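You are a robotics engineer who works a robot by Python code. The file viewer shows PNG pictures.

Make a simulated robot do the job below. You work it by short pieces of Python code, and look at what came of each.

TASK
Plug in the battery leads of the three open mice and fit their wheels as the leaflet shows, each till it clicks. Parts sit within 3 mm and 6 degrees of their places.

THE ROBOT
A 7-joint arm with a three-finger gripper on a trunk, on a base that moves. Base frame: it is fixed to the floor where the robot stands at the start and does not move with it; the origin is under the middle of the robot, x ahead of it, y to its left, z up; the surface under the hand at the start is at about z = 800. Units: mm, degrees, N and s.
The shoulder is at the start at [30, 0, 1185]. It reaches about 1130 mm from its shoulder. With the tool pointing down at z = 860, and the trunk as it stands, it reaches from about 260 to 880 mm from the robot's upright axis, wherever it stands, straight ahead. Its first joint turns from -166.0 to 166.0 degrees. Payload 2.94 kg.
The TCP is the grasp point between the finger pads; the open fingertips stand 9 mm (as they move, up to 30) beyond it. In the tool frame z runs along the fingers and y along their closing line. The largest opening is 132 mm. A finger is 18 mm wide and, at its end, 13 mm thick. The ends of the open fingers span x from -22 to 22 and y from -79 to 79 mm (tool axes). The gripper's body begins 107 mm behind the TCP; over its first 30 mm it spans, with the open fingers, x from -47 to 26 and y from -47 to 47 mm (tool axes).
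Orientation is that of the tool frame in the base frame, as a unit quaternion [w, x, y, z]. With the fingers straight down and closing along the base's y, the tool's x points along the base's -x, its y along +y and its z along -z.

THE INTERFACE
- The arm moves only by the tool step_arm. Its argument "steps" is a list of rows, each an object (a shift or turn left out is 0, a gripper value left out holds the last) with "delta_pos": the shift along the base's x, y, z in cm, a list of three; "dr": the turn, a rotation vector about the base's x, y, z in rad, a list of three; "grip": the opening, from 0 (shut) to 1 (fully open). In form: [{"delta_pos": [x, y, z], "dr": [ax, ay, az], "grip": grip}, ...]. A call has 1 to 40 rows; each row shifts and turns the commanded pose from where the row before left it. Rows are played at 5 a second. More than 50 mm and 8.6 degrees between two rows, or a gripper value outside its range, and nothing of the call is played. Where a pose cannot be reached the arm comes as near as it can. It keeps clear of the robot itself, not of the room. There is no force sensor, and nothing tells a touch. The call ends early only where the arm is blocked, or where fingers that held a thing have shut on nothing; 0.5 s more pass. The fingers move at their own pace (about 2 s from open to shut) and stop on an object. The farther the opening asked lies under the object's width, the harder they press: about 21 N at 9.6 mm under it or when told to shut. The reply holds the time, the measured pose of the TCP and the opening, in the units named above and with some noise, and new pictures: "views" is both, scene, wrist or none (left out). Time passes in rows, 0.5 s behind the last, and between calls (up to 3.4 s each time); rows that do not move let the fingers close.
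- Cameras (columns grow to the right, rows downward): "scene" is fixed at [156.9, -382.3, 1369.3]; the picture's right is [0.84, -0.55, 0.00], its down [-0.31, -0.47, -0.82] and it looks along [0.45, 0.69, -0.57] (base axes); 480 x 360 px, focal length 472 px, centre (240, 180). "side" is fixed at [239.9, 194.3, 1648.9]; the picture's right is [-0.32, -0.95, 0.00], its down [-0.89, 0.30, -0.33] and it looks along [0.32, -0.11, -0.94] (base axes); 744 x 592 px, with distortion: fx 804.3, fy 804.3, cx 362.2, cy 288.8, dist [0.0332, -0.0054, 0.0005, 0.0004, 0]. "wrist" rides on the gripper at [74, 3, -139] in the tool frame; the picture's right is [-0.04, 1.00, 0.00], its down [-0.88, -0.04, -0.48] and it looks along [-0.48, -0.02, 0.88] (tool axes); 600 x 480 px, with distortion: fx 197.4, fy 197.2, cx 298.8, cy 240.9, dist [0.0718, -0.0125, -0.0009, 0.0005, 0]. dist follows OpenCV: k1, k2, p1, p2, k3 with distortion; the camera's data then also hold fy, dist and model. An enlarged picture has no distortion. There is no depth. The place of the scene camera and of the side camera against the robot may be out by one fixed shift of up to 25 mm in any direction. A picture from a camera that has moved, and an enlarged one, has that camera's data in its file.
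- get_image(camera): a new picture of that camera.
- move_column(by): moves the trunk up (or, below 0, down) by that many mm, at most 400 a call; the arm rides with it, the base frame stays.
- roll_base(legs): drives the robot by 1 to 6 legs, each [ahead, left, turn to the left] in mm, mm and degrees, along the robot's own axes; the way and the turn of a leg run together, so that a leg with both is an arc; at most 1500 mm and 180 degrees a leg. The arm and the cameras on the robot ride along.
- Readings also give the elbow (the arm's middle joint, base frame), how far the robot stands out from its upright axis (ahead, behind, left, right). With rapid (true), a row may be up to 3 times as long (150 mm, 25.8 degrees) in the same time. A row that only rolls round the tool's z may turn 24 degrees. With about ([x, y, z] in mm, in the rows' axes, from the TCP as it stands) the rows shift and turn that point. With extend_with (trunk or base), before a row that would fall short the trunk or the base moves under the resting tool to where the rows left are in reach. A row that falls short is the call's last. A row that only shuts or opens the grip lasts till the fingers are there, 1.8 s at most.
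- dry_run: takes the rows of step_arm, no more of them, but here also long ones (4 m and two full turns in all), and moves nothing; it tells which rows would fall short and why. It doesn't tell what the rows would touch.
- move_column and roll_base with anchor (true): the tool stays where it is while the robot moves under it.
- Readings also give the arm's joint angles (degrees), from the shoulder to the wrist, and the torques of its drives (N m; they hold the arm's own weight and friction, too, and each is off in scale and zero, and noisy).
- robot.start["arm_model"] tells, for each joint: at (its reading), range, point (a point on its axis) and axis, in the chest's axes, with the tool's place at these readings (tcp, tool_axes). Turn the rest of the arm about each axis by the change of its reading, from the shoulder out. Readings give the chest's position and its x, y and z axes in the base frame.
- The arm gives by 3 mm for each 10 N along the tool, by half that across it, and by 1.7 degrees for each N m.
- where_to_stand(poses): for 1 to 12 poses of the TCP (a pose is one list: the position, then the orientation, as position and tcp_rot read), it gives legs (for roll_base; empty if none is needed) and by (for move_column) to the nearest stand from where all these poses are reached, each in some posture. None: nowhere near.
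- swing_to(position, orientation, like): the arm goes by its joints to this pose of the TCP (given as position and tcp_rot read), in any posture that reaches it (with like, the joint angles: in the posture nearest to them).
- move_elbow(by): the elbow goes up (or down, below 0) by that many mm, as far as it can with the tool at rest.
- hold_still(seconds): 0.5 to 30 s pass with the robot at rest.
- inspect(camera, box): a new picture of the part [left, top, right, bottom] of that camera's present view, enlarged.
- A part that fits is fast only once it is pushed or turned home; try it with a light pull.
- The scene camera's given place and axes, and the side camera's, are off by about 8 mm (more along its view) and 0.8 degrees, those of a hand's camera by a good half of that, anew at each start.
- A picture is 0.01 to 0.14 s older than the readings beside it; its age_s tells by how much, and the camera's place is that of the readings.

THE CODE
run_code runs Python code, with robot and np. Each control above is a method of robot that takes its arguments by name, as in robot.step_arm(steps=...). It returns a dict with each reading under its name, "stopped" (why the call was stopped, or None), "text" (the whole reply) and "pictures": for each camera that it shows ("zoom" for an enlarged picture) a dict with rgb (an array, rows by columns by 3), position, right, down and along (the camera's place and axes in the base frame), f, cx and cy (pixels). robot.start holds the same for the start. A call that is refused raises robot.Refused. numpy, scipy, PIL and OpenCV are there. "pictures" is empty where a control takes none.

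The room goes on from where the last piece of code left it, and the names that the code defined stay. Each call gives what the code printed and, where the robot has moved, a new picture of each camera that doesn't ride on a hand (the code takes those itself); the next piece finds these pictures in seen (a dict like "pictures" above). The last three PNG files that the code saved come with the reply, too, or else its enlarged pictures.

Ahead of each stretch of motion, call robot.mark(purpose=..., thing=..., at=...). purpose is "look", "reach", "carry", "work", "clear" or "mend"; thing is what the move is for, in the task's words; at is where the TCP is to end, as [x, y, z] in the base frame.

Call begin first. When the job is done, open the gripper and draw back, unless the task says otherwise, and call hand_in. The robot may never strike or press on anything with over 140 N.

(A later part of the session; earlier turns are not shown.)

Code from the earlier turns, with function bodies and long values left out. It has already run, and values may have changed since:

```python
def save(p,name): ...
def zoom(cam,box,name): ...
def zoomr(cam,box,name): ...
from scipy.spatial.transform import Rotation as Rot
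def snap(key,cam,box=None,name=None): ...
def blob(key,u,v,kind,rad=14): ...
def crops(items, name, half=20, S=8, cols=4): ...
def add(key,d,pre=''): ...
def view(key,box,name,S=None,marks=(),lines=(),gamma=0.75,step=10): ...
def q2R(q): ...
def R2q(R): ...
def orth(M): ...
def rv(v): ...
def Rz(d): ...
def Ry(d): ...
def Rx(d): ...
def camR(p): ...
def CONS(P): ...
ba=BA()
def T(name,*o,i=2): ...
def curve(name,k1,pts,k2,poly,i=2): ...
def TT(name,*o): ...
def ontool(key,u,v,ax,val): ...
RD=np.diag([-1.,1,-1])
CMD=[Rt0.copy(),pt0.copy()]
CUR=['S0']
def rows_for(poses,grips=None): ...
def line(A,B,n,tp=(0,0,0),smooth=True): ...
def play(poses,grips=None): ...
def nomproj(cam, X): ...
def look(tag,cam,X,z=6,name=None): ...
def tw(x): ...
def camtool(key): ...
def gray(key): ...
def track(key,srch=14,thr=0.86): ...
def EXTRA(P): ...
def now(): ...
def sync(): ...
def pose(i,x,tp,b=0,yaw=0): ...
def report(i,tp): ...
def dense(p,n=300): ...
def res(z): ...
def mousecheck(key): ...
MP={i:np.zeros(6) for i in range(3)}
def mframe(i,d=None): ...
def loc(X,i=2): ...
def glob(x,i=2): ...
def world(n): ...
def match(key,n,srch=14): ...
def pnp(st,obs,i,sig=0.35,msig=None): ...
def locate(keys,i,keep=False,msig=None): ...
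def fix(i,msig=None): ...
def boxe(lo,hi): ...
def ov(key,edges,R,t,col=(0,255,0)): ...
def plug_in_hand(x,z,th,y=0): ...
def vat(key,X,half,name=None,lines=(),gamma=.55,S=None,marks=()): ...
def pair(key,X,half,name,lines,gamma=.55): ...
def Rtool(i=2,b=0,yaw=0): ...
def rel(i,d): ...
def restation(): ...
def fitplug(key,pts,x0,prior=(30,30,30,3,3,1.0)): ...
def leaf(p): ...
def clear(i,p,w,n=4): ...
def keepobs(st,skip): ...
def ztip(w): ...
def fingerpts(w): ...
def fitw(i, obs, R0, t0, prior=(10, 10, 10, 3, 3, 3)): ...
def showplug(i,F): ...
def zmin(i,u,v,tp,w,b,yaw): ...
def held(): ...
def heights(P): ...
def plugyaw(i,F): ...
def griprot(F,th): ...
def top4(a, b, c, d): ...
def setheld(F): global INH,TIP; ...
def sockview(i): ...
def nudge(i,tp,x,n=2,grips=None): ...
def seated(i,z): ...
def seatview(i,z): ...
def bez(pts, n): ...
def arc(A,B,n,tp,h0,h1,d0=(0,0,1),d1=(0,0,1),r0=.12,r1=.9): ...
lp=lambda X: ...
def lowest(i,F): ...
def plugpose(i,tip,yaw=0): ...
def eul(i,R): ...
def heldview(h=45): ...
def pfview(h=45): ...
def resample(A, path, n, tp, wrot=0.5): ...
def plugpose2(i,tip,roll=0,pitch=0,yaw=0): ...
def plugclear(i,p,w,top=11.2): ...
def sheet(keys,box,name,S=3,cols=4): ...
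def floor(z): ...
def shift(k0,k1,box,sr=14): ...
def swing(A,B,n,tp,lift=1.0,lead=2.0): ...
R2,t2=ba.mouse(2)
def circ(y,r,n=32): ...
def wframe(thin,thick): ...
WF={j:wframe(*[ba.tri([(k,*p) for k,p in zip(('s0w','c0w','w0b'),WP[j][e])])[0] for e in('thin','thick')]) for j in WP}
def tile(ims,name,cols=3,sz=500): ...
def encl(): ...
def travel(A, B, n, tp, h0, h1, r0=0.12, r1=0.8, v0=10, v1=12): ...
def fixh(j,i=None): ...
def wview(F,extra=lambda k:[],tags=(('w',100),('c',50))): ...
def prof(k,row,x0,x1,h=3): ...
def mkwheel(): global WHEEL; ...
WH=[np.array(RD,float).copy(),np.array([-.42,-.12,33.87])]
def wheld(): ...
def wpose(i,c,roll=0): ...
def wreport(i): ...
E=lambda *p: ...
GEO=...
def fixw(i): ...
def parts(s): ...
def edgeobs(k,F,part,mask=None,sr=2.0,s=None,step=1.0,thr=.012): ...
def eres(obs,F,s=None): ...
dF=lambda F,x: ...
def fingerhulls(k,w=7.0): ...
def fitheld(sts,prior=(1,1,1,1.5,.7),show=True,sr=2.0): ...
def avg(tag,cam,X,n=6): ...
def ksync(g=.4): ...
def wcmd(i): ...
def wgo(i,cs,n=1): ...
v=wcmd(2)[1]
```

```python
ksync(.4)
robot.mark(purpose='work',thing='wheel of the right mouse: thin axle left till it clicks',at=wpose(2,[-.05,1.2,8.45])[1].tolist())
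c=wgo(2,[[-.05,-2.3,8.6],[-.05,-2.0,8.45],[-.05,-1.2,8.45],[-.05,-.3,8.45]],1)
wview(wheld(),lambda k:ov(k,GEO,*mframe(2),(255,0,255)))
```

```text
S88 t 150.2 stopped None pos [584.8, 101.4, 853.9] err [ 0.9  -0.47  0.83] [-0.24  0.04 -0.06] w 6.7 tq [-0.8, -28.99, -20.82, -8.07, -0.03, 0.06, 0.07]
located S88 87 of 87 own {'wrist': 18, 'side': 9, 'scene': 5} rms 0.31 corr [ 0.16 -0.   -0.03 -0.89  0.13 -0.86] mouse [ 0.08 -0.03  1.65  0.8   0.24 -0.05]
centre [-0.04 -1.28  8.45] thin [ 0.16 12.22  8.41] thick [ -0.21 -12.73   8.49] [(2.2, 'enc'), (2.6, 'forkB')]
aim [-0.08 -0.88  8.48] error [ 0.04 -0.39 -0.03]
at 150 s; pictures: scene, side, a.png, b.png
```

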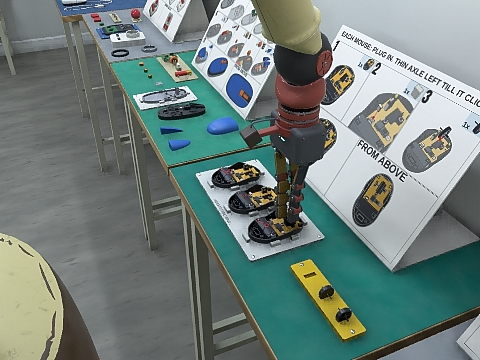

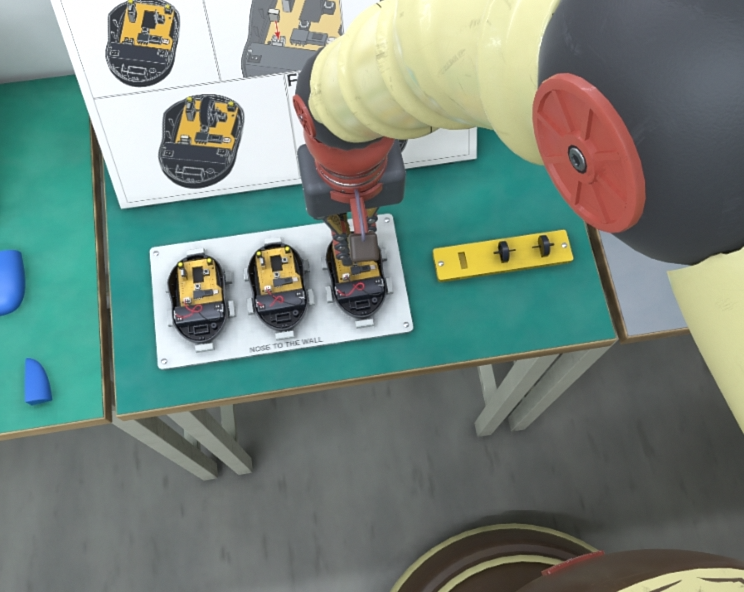

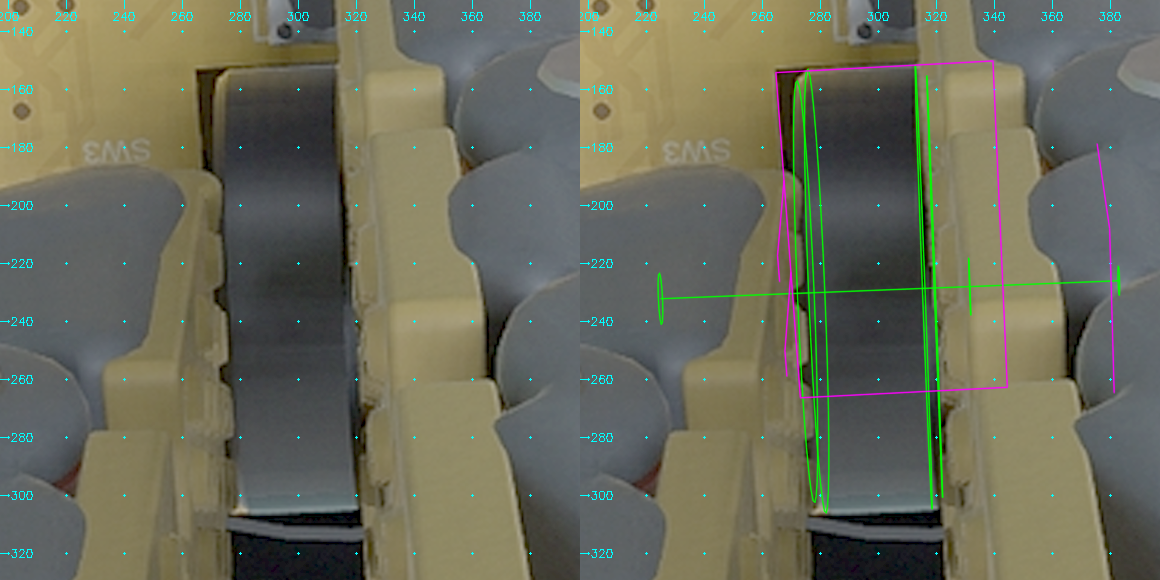

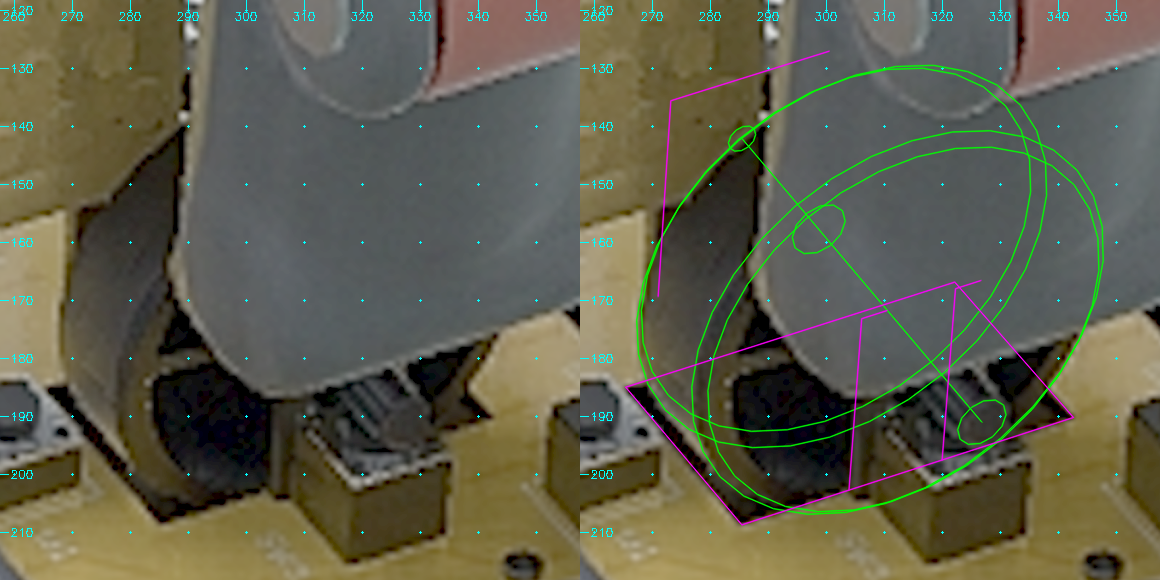

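```python
ksync([.3,.2,.3])
c=wgo(2,[[-.1,-.3,8.45],[-.1,.8,8.45],[-.1,1.9,8.45]],1)
wview(wheld(),lambda k:ov(k,GEO,*mframe(2),(255,0,255)))
```

```text
S89 t 151.1 stopped None pos [584.2, 104.2, 853.6] err [-0.06 -0.43  0.56] [-0.23  0.27 -0.24] w 6.7 tq [-0.28, -28.94, -21.71, -8.1, 0.1, 0.13, 0.05]
located S89 88 of 88 own {'wrist': 17, 'side': 8, 'scene': 5} rms 0.3 corr [ 0.06 -0.16 -0.08 -0.09 -0.15 -0.14] mouse [ 0.14 -0.07  2.93  0.82  0.    0.22]
centre [-0.21  0.77  8.58] thin [ 0.17 14.26  8.51] thick [ -0.53 -10.68   8.64] [(0.9, 'enc'), (7.4, 'sw3')]
aim [-0.07  1.47  8.16] error [-0.14 -0.7   0.42]
at 151 s; pictures: scene, side, a.png, b.png
```

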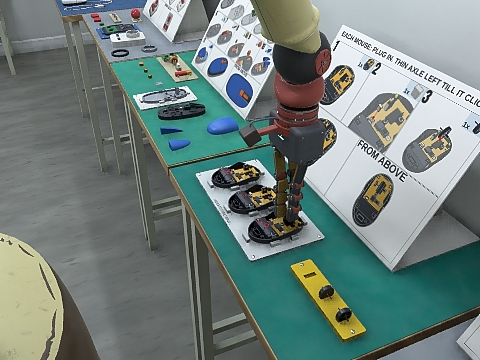

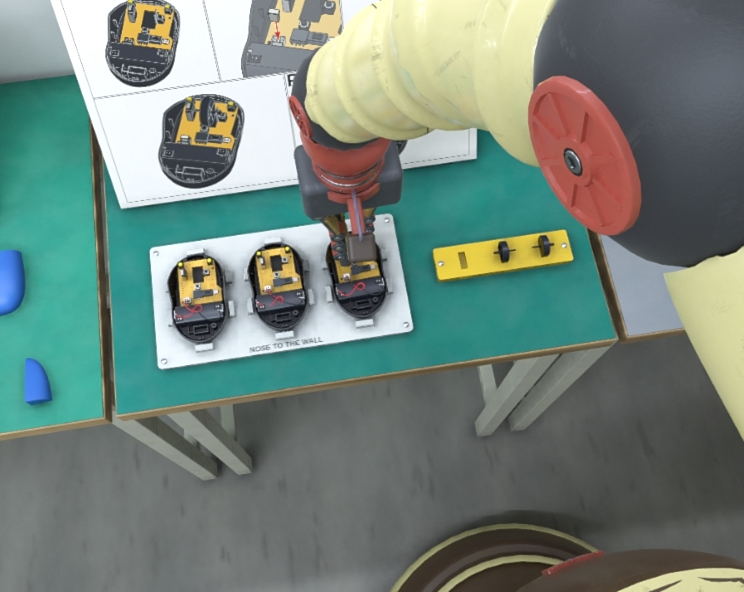

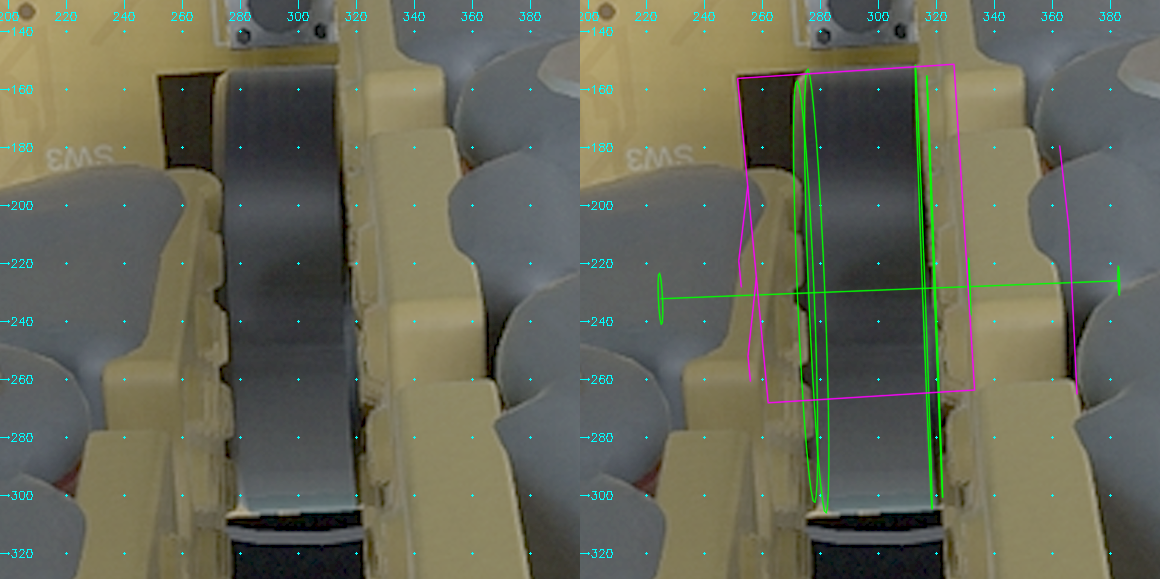

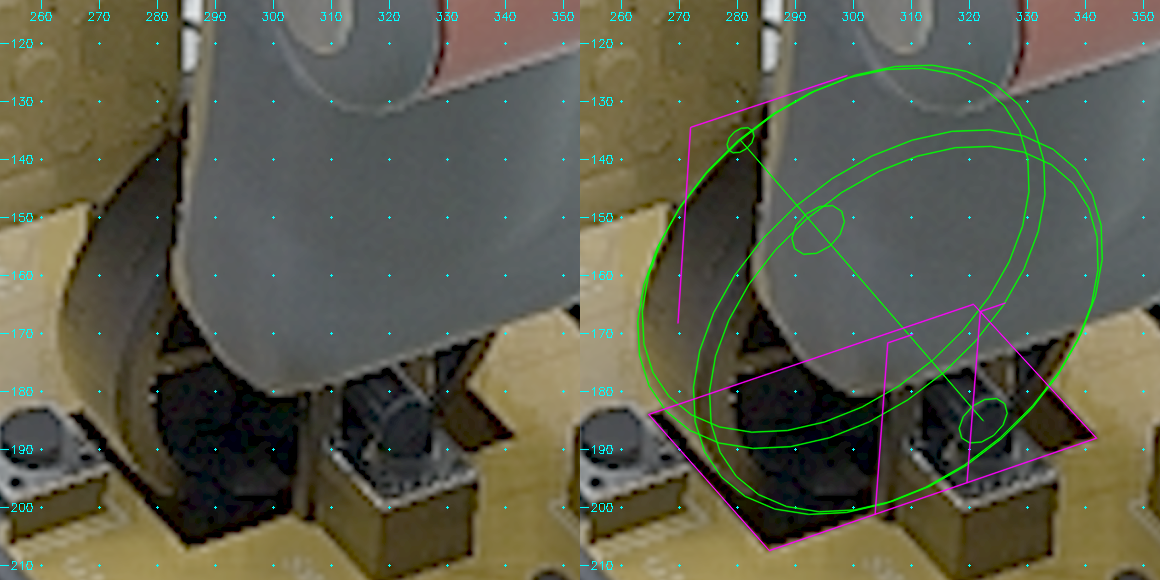

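```python
def flat(i): return mframe(i,MP[i]*np.array([0,0,1,1,1,0]))
def wpose(i,c,roll=0,yaw=0):
    Rm,tm=flat(i); R=Rm@Rz(yaw)@Rx(roll)@WH[0].T; return R,tm+Rm@np.array(c,float)-R@WH[1]
def wcmd(i):
    Rm,tm=flat(i); return (CMD[1]+CMD[0]@WH[1]-tm)@Rm
ksync([.2,.2,.4])
c=wgo(2,[[-.15,2.2,8.3],[-.15,3.2,8.3]],1)
W1=[WH[0].copy(),WH[1].copy()]; fitheld([CUR[0]]); wreport(2); WH[:]=[W1[0].copy(),W1[1].copy()]
```

```text
S90 t 152.0 stopped None pos [584.9, 105.4, 854.2] err [ 0.51 -0.96  1.28] [-0.59 -0.07 -0.14] w 6.7 tq [-3.06, -27.3, -21.14, -8.77, 1.0, -0.35, -0.06]
located S90 88 of 88 own {'wrist': 15, 'side': 8, 'scene': 6} rms 0.27 corr [ 0.11  0.03  0.05 -0.83 -0.33 -0.43] mouse [-0.35 -0.32  3.68  0.72 -0.04  0.54]
centre [-0.1   1.19  8.46] thin [ 0.1  14.69  8.43] thick [ -0.27 -10.26   8.48] [(0.8, 'enc'), (2.5, 'forkB')]
aim [-0.    2.85  8.3 ] error [-0.1  -1.66  0.16]
in hand [-0.45 -0.25 34.2 ] axis (deg) [0.02 0.85] median res 0.26 304
centre [-0.03  1.12  8.35] thin [-0.02 14.62  8.18] thick [ -0.03 -10.33   8.5 ] [(0.8, 'enc'), (2.5, 'forkB')]
at 152 s; pictures: scene, side, a.png, b.png
```

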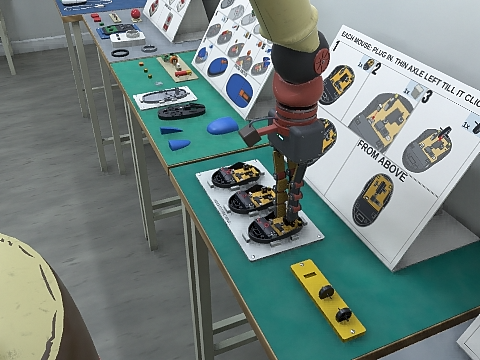

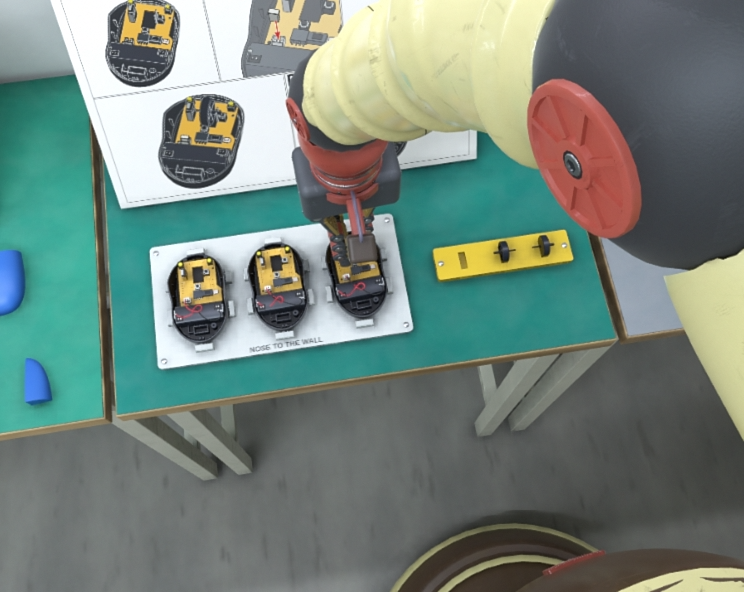

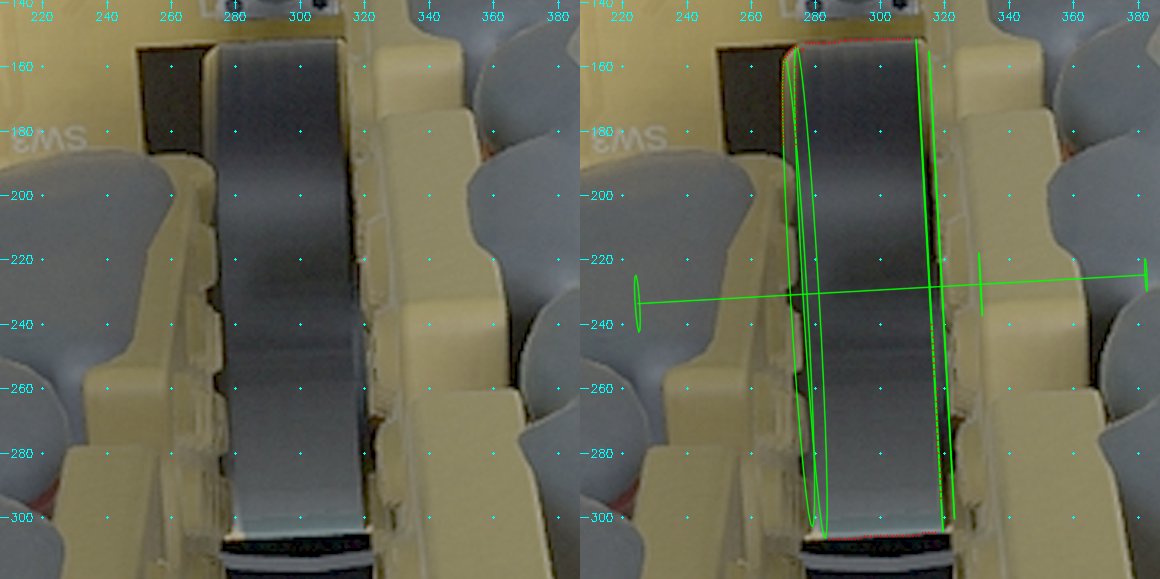

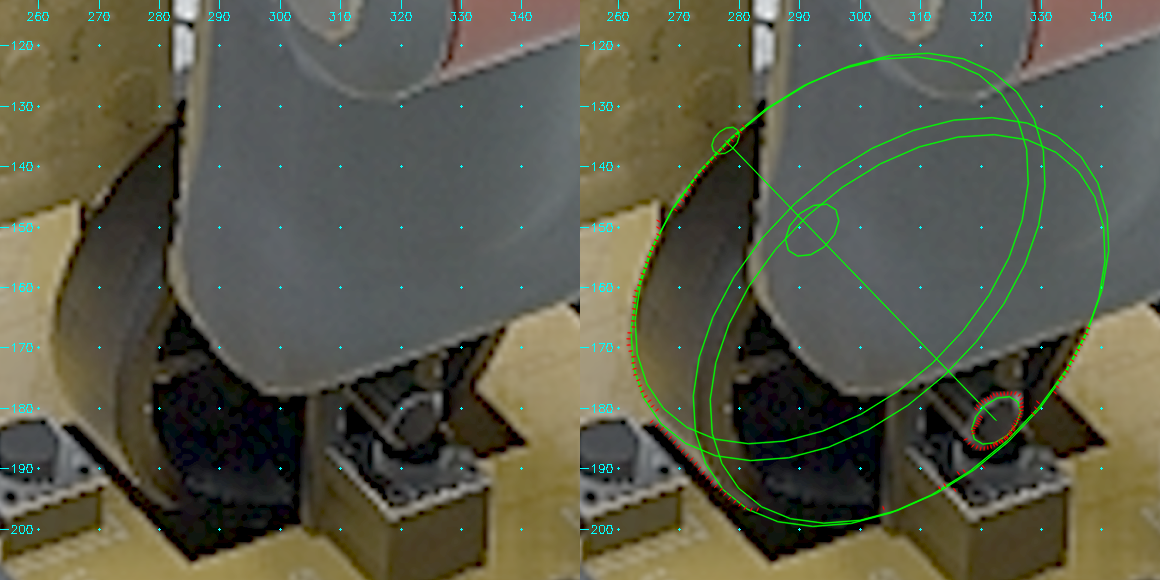

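```python
def npose(i,c,yaw=0):
    Rm,tm=ba.mouse(i); R=Rm@Rz(yaw)@WH[0].T; return R,tm+Rm@np.array(c,float)-R@WH[1]
fitheld([CUR[0]],show=False); WH[0]=W1[0]@rv(np.radians([0,0,.8])); print(np.degrees(WH[0][[0,2],1]))
B=npose(2,[0.2,-.8,8.2]); robot.mark(purpose='work',thing='wheel of the right mouse: light pull to check the fit',at=B[1].tolist())
r=play(line(CMD,B,4,WH[1])); fixw(2); fitheld([CUR[0]]); wreport(2); print(wcmd(2))
```

```text
in hand [-0.45 -0.25 34.2 ] axis (deg) [0.02 0.85] median res 0.26 304
[0.   0.24]
S91 t 153.1 stopped None pos [584.0, 101.4, 853.1] err [0.84 0.34 0.17] [-0.12  0.04  0.03] w 6.7 tq [1.2, -27.91, -20.12, -7.48, -0.15, 0.07, 0.03]
located S91 90 of 90 own {'wrist': 19, 'side': 8, 'scene': 6} rms 0.27 corr [ 0.02  0.    0.03 -1.17  0.82  0.3 ] mouse [-0.03 -0.11 -0.05 -0.25 -0.84  0.17]
centre [-0.06  1.08  8.44] thin [-0.08 14.58  8.42] thick [ -0.03 -10.37   8.46] [(0.9, 'enc'), (2.6, 'forkB')]
in hand [-0.48 -0.22 34.28] axis (deg) [0.  0.7] median res 0.25 301
centre [-0.03  1.12  8.36] thin [-0.06 14.62  8.23] thick [ -0.   -10.33   8.47] [(0.9, 'enc'), (2.6, 'forkB')]
[0.48 0.1  8.12]
at 153 s; pictures: scene, side, a.png, b.png
```

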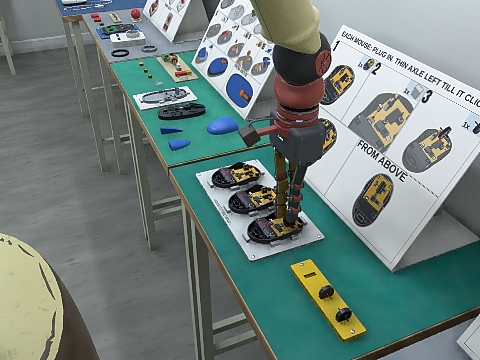

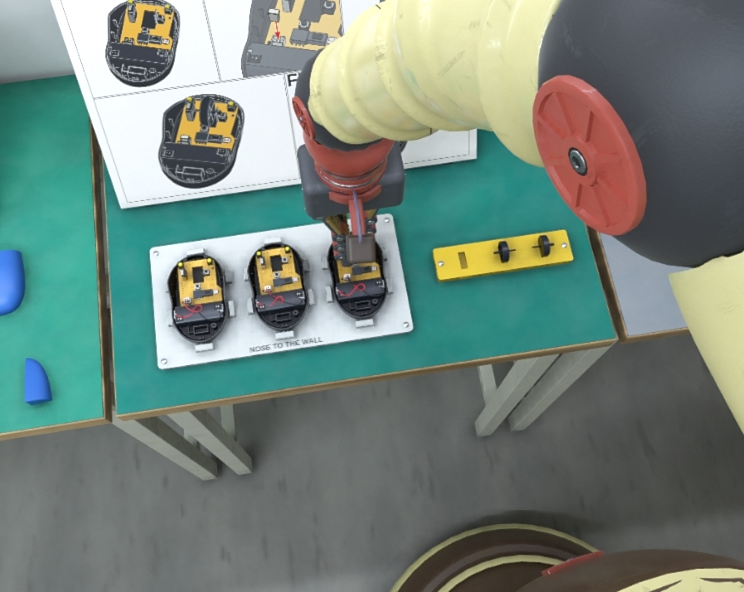

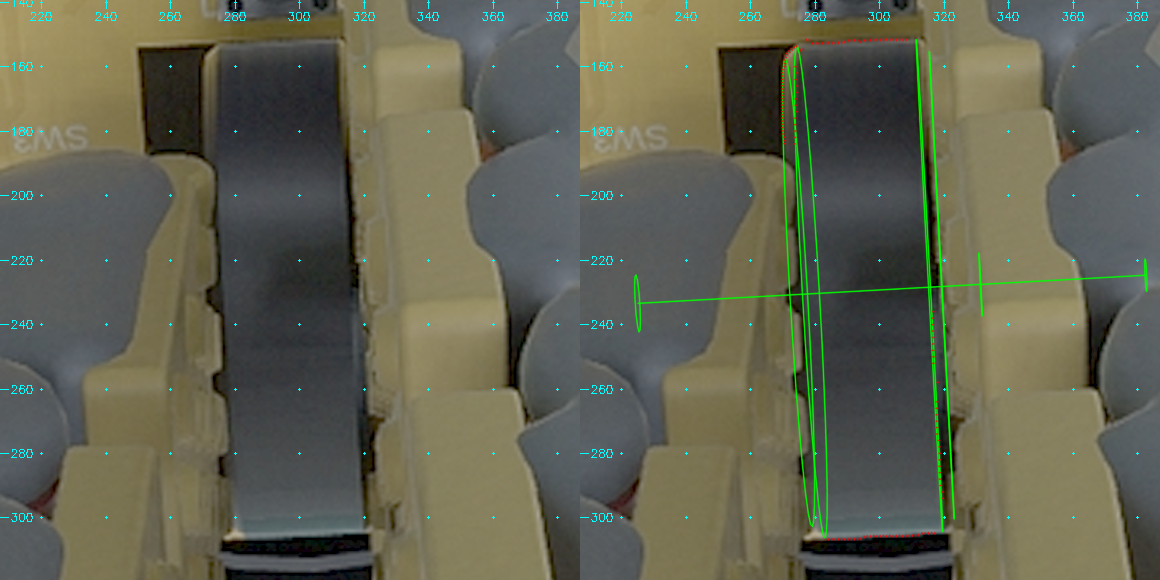

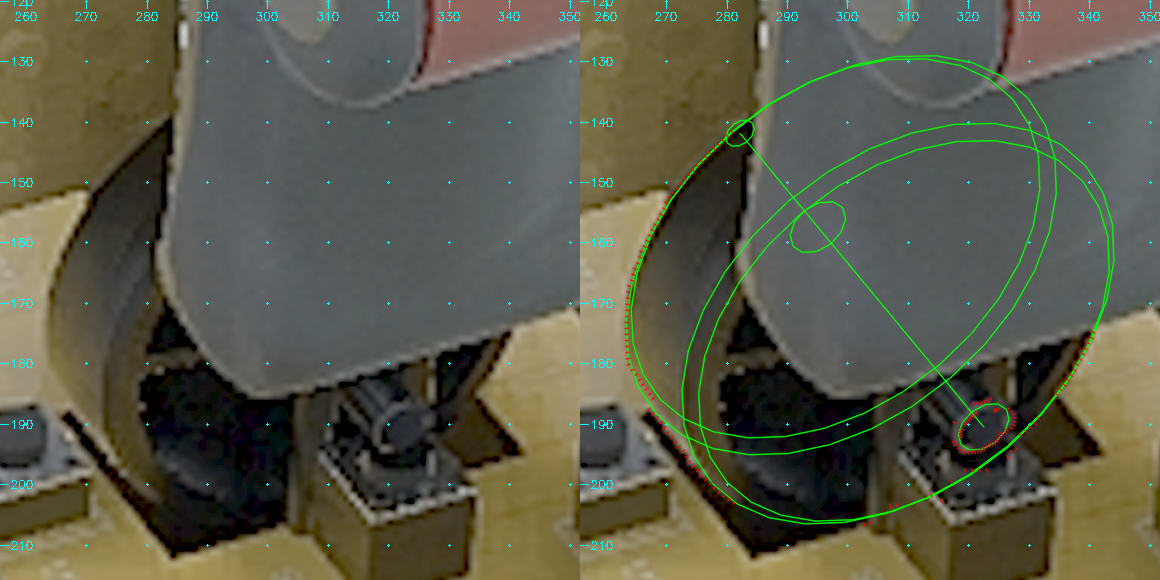

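```python
def release(i):
    A=npose(i,[0.2,.6,8.3]); robot.mark(purpose='clear',thing='wheel of the %s mouse'%['left','middle','right'][i],at=(A[1]+[0,0,12]).tolist())
    return A
A=release(2); r=play([A,A],[None,11])
WC=np.array([0,-.15,34.7]); R=ba.mouse(2)[0]@RD; B=(R,WF[2][1]-R@WC)
path=travel(CMD,B,15,WC,32,38,v0=11,v1=11); grips=[None]*4+[17]+[None]*10; rows=rows_for(path,grips)
for p,rw in zip(path,rows): print((p[1]+p[0]@WC-t2)@R2,round(10*np.linalg.norm(rw['delta_pos']),1))
txt=robot.dry_run(steps=rows)['text']; assert txt.startswith('every row'),txt
robot.mark(purpose='reach',thing='wheel for the middle mouse',at=B[1].tolist())
r=play(path,grips); fixh(2,2); wview(WF[2]); print(r['joint angles'])
def seatw(i): return mframe(i)[0],glob([-.03,1.12,8.4],i)
k=CUR[0]; tile([vat(kk,seatw(2)[1],h,None,L,.6,S=250/h) for kk,h in((k+'sm',90),(k+'cm',50)) for L in([],ov(kk,WHEEL,*seatw(2)))],'c.png',2)
```

```text
S92 t 154.0 stopped None pos [584.4, 101.3, 853.3] err [ 1.09 -0.84  0.19] [-0.25 -0.14  0.03] w 11.1 tq [0.61, -28.64, -21.47, -8.1, 0.02, 0.17, -0.04]
[-0.28  0.68  9.42] 1.5
[-0.28  0.68 15.31] 5.9
[-0.43 -0.52 26.51] 11.3
[ -2.32 -15.28  33.92] 16.6
[ -5.12 -37.24  36.77] 22.3
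[ -8.48 -63.46  38.24] 26.4
[-12.17 -92.36  38.91] 29.1
[ -15.98 -122.17   38.9 ] 30.0
[ -19.67 -151.07   38.14] 29.1
[ -23.02 -177.27   36.31] 26.4
[ -25.81 -199.04   32.36] 22.3
[ -27.38 -211.37   21.87] 16.2
[ -27.45 -211.91   10.53] 11.4
[ -27.45 -211.91    4.64] 5.9
[ -27.45 -211.91    3.1 ] 1.5
S93 t 158.2 stopped None pos [521.9, -102.0, 847.6] err [ 0.57  0.57 -0.73] [-0.12 -0.1   0.03] w 17.2 tq [-0.17, -26.31, -20.03, -6.13, 0.03, 0.09, -0.06]
located S93 69 of 70 own {'wrist': 26, 'side': 28, 'scene': 6} rms 0.29 corr [-0.02 -0.05  0.01 -0.64 -0.45  0.4 ] mouse [ 0.01  0.01 -0.05  0.29 -0.72  0.03]
wheel in tool [ 0.03 -0.19 34.37] axis [-0.  1.  0.]
[11.9, 18.2, 41.6, 95.1, -0.2, 24.5, -2.2]
at 158 s; pictures: scene, side, a.png, b.png, c.png
```

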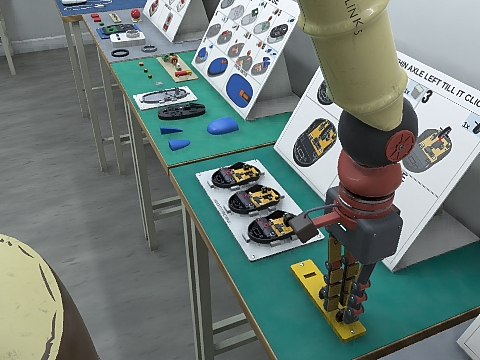

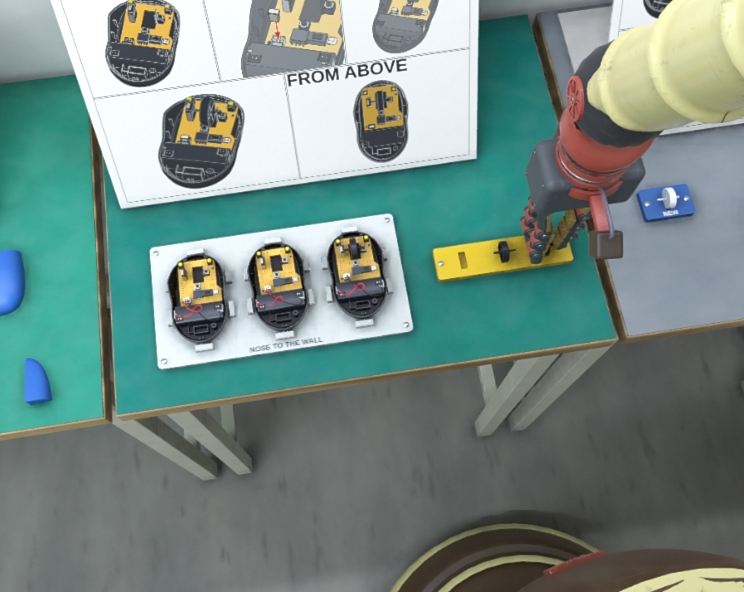

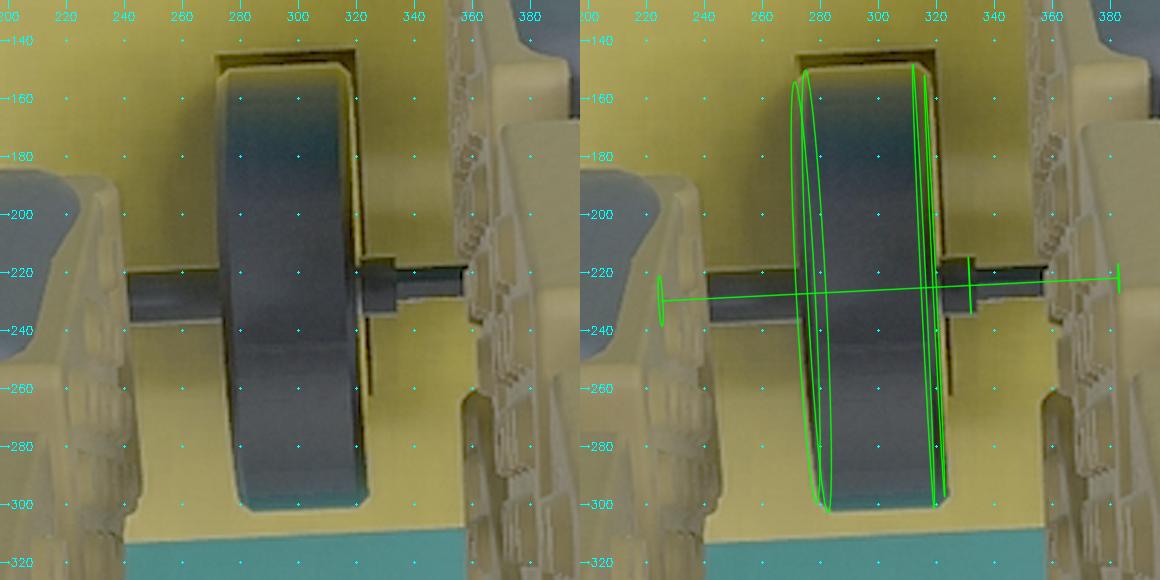

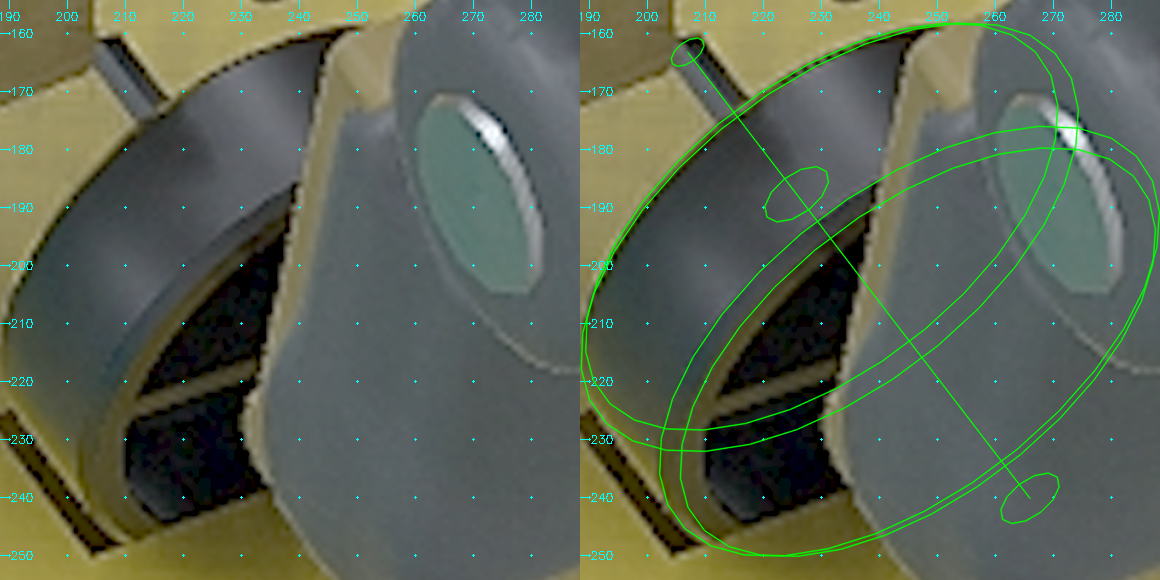

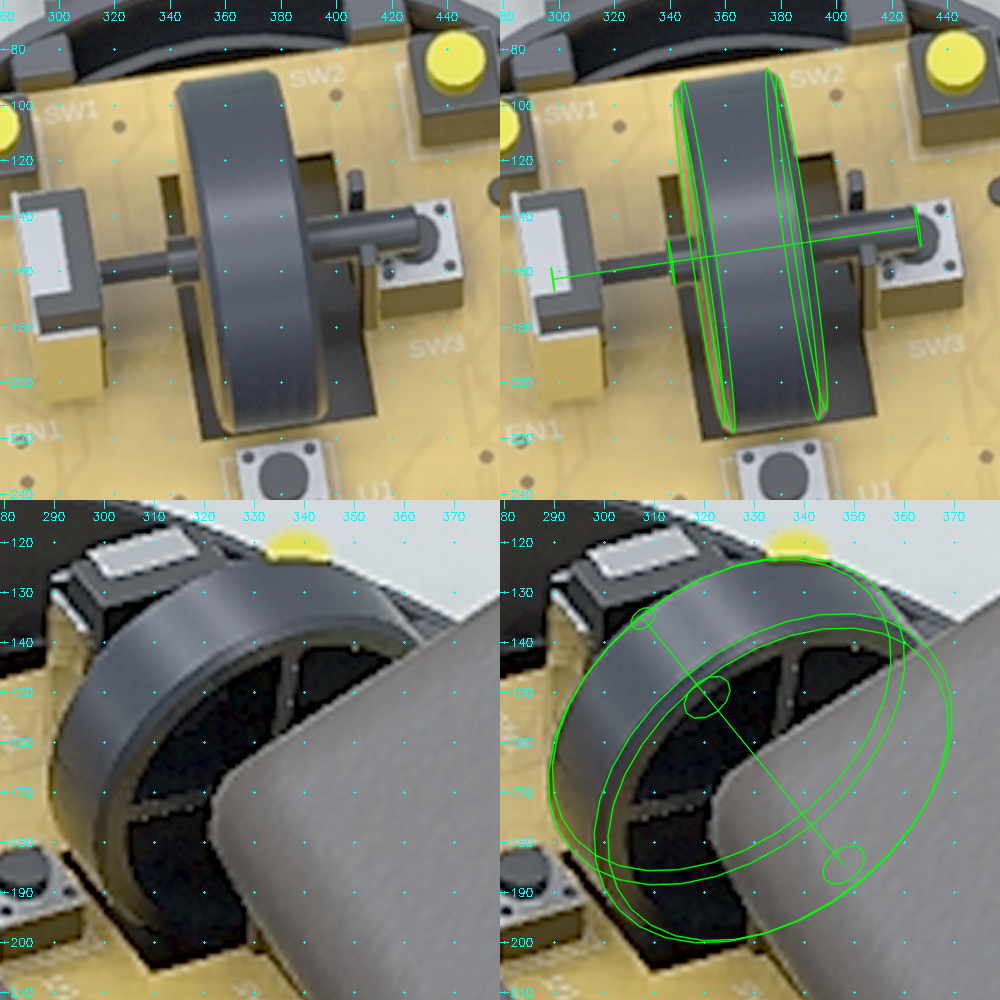

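```python
A=(CMD[0].copy(),CMD[1].copy())
r=play([A,A],[0,None]); fixh(2,1)
R,t=now(); WH[0]=R.T@WF[2][0]; WH[1]=(WF[2][1]-t)@R; WH[1][1]=-.18; fitheld([CUR[0]],show=False); SG=CUR[0]
assert 6.2<r['width']<7.8 and WH[1][2]>33.7
ksync(.5); B=wpose(1,[-.12,-.6,17.0])
path=travel(CMD,B,17,WH[1],46,28,v0=12,v1=9); rows=rows_for(path)
for p,rw in zip(path,rows): print(loc(p[1]+p[0]@WH[1],1),eul(1,p[0]),round(10*np.linalg.norm(rw['delta_pos']),1))
P=np.array([loc(p[1]+p[0]@WH[1],1) for p in path]); print('height over wheels',np.interp([-270,-254,-105,-87],P[:,1],P[:,2]))
```

```text
S94 t 159.6 stopped None pos [521.7, -103.0, 849.3] err [ 0.37 -0.43  0.97] [-0.24 -0.1   0.03] w 7.0 tq [0.49, -25.52, -20.19, -6.55, -0.01, -0.01, -0.13]
located S94 80 of 81 own {'wrist': 0, 'side': 29, 'scene': 9} rms 0.28 corr [ 0.06 -0.01  0.01 -0.67  1.41 -0.87] mouse [-0.03  0.04  1.17  0.04 -0.18 -0.02]
wheel in tool [-0.38 -0.98 34.8 ] axis [-0.  1.  0.]
in hand [-0.4  -0.28 34.72] axis (deg) [0.78 0.73] median res 0.25 305
[ -33.5  -299.41    4.57] [ 0.02 -0.07 -0.08] 1.6
[ -33.51 -299.41   10.46] [ 0.02 -0.07 -0.08] 5.9
[ -33.49 -299.18   21.87] [ 0.04 -0.07 -0.04] 11.4
[ -32.39 -289.27   35.  ] [ 0.06 -0.08  0.02] 16.5
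[ -29.91 -267.05   40.74] [ 0.09 -0.09  0.09] 23.0
[ -26.8  -239.16   43.48] [ 0.13 -0.1   0.17] 28.1
[ -23.24 -207.29   44.85] [ 0.17 -0.1   0.26] 32.0
[ -19.4  -172.95   45.37] [ 0.21 -0.11  0.34] 34.5
[ -15.47 -137.76   45.28] [ 0.25 -0.12  0.43] 35.3
[ -11.63 -103.42   44.69] [ 0.29 -0.13  0.52] 34.5
[ -8.07 -71.53  43.62] [ 0.32 -0.14  0.59] 32.1
[ -4.95 -43.55  42.  ] [ 0.36 -0.15  0.66] 28.2
[ -2.39 -20.68  39.51] [ 0.38 -0.15  0.71] 23.1
[-0.55 -4.2  34.64] [ 0.39 -0.16  0.74] 17.3
[-0.14 -0.61 24.48] [ 0.39 -0.16  0.74] 10.8
[-0.13 -0.61 18.6 ] [ 0.39 -0.16  0.74] 5.9
[-0.13 -0.61 17.04] [ 0.39 -0.16  0.74] 1.6
height over wheels [39.98 42.02 44.72 44.14]
at 160 s; pictures: scene, side, 844_zoom.png, 845_zoom.png, 846_zoom.png
```

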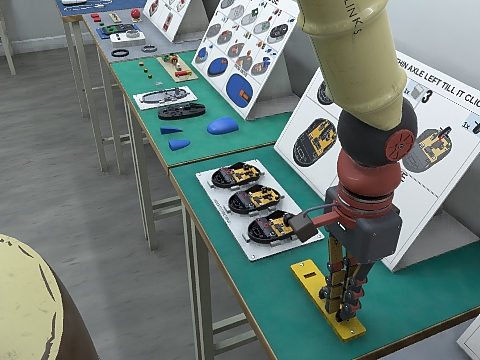

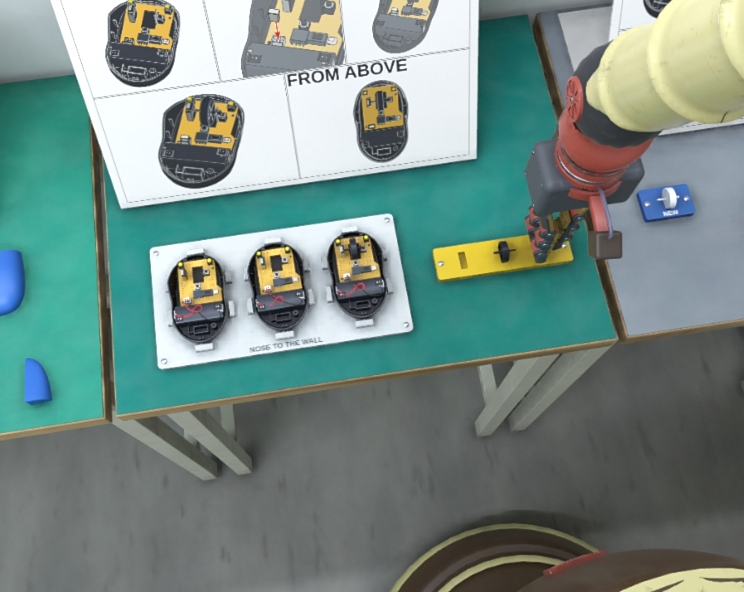

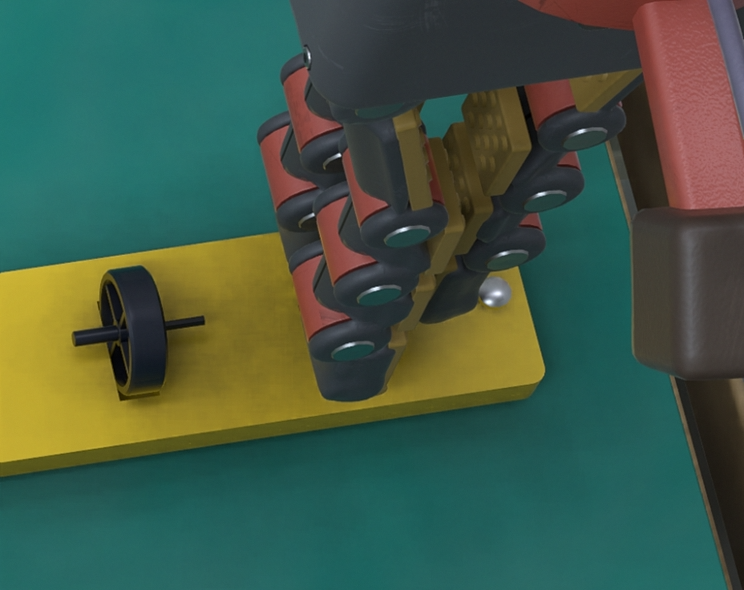

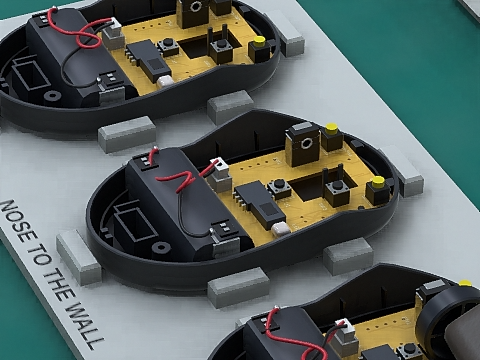

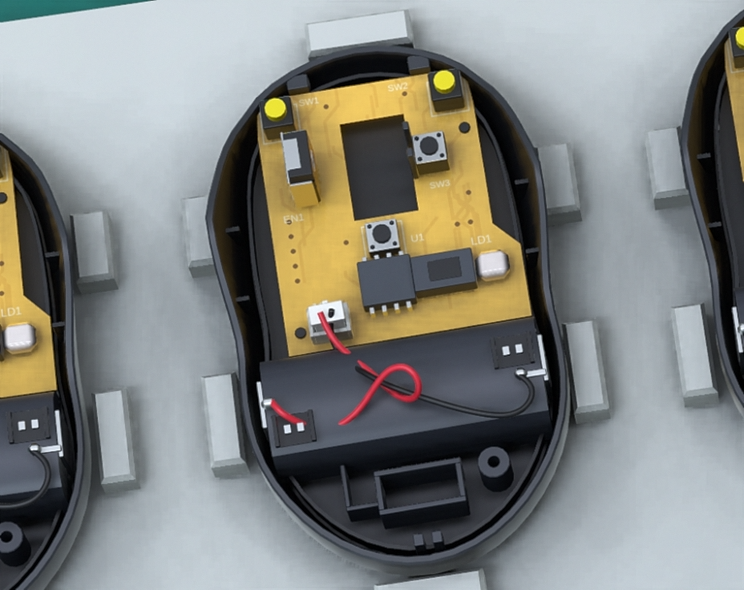

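```python
B=wpose(1,[-.12,-.6,17.0],roll=-.4,yaw=.3); path=travel(CMD,B,17,WH[1],46,28,v0=12,v1=9)
robot.mark(purpose='carry',thing='wheel for the middle mouse',at=wpose(1,[0,-2.3,8.45])[1].tolist())
r=play(path); fixw(1); fitheld([CUR[0]]); wreport(1); print('aim',wcmd(1))
```

```text
S95 t 164.3 stopped None pos [597.7, 186.9, 861.4] err [ 0.1  -1.54 -0.85] [ 0.02 -0.04 -0.21] w 7.0 tq [-0.29, -30.71, -21.98, -9.07, -0.07, -0.01, -0.02]
located S95 136 of 136 own {'wrist': 30, 'side': 15, 'scene': 6} rms 0.28 corr [ 0.01  0.01 -0.01  0.28  1.34 -0.29] mouse [ 0.03  0.05  1.17  0.04 -0.18 -0.01]
centre [ 0.29 -0.72 15.9 ] thin [ 0.28 12.78 15.8 ] thick [  0.31 -12.17  15.98] [(9.2, 'enc'), (10.6, 'forkB')]
in hand [-0.43 -0.46 34.56] axis (deg) [0.04 2.7 ] median res 0.25 316
centre [ 0.33 -0.91 16.05] thin [ 0.48 12.58 15.5 ] thick [  0.19 -12.35  16.52] [(9.2, 'enc'), (10.6, 'forkB')]
aim [-0.08 -0.78 17.16]
at 164 s; pictures: scene, side, a.png, b.png
```

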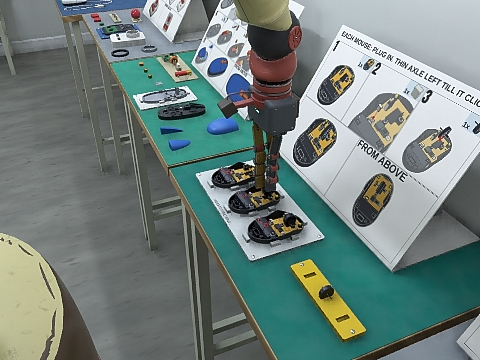

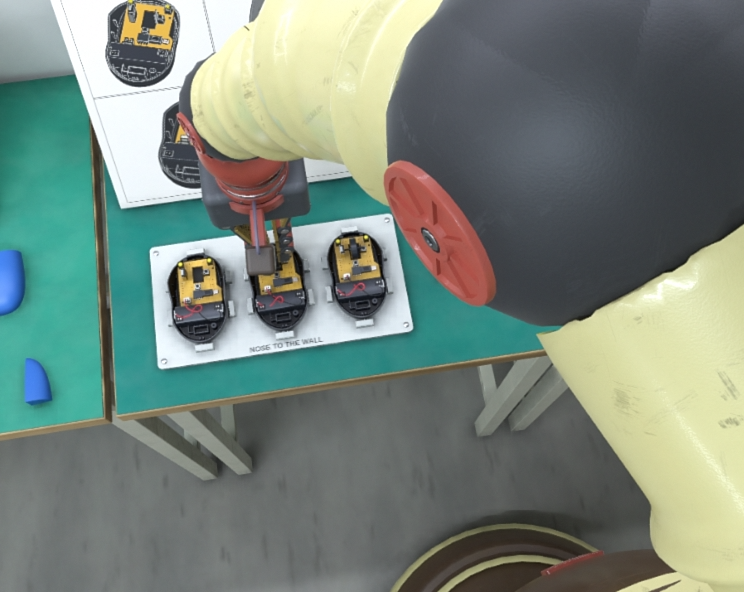

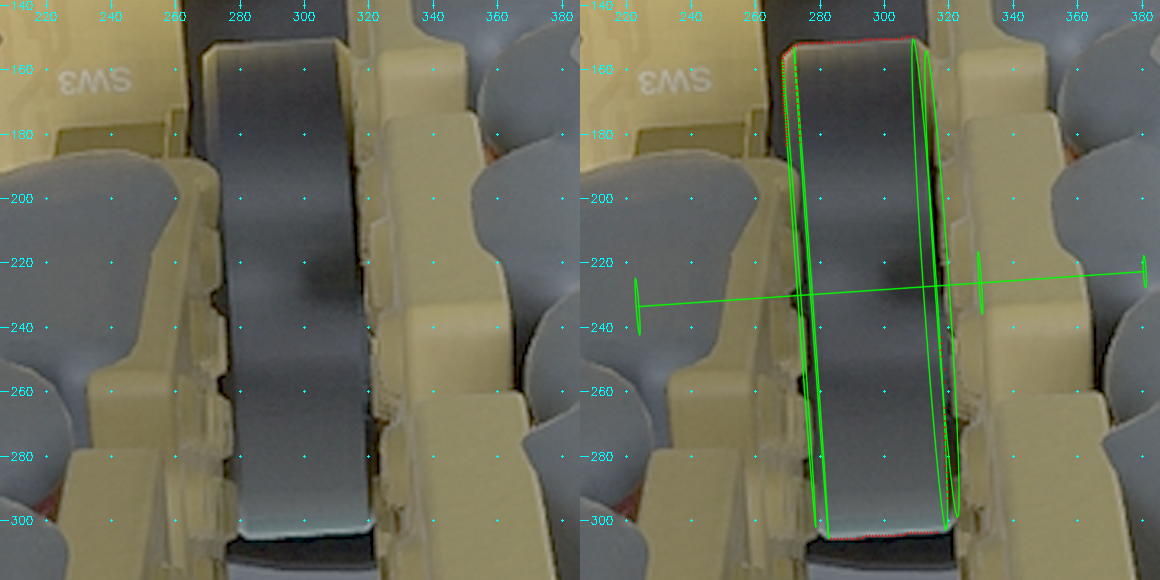

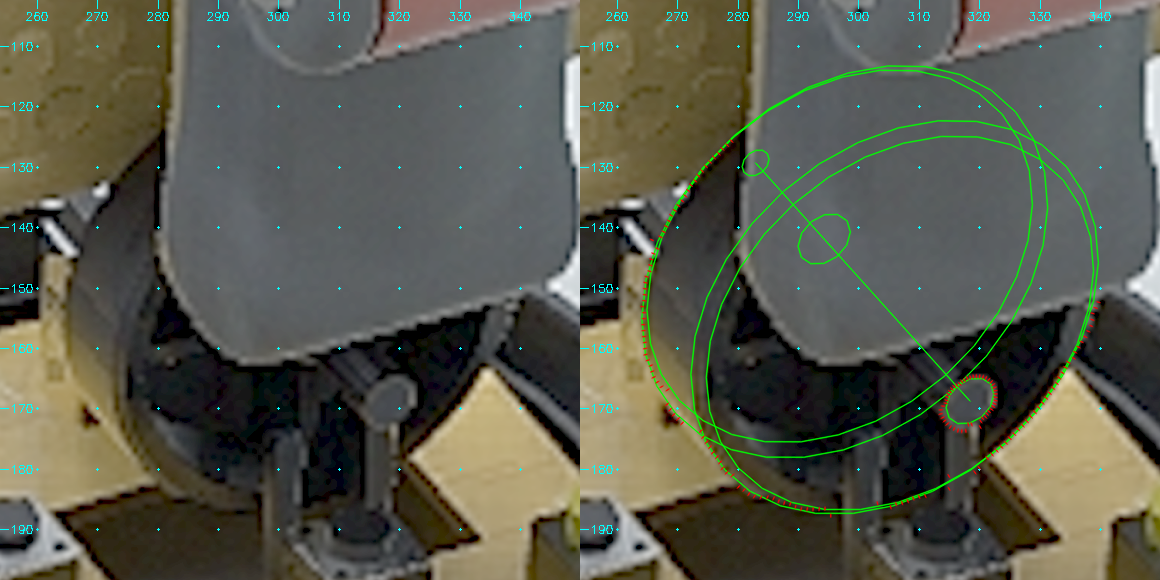

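```python
WH[0]=WH[0]@rv(np.radians([.45,0,0])); print(np.degrees(WH[0][[0,2],1]))
ksync(.65)
c=wgo(1,[[-.12,-1.9,15.9],[-.12,-2.65,15.3],[-.12,-2.65,14.3],[-.12,-2.4,13.6]],1)
wview(wheld(),lambda k:ov(k,GEO,*mframe(1),(255,0,255)))
```

```text
[0.04 2.25]
S96 t 165.3 stopped None pos [596.7, 185.9, 859.3] err [-0.48  0.2   0.62] [-0.08 -0.27  0.14] w 7.0 tq [0.9, -30.04, -21.49, -8.7, 0.23, -0.06, -0.14]
located S96 129 of 129 own {'wrist': 29, 'side': 11, 'scene': 5} rms 0.26 corr [ 0.05  0.13 -0.04  0.05  0.02 -0.12] mouse [ 0.03  0.06  0.55 -0.02 -0.67 -0.02]
centre [-0.42 -1.42 14.15] thin [-0.59 12.08 14.14] thick [ -0.28 -12.87  14.16] [(8.6, 'forkB'), (8.6, 'forkF')]
aim [-0.04 -1.58 13.6 ] error [-0.38  0.16  0.55]
at 165 s; pictures: scene, side, a.png, b.png
```

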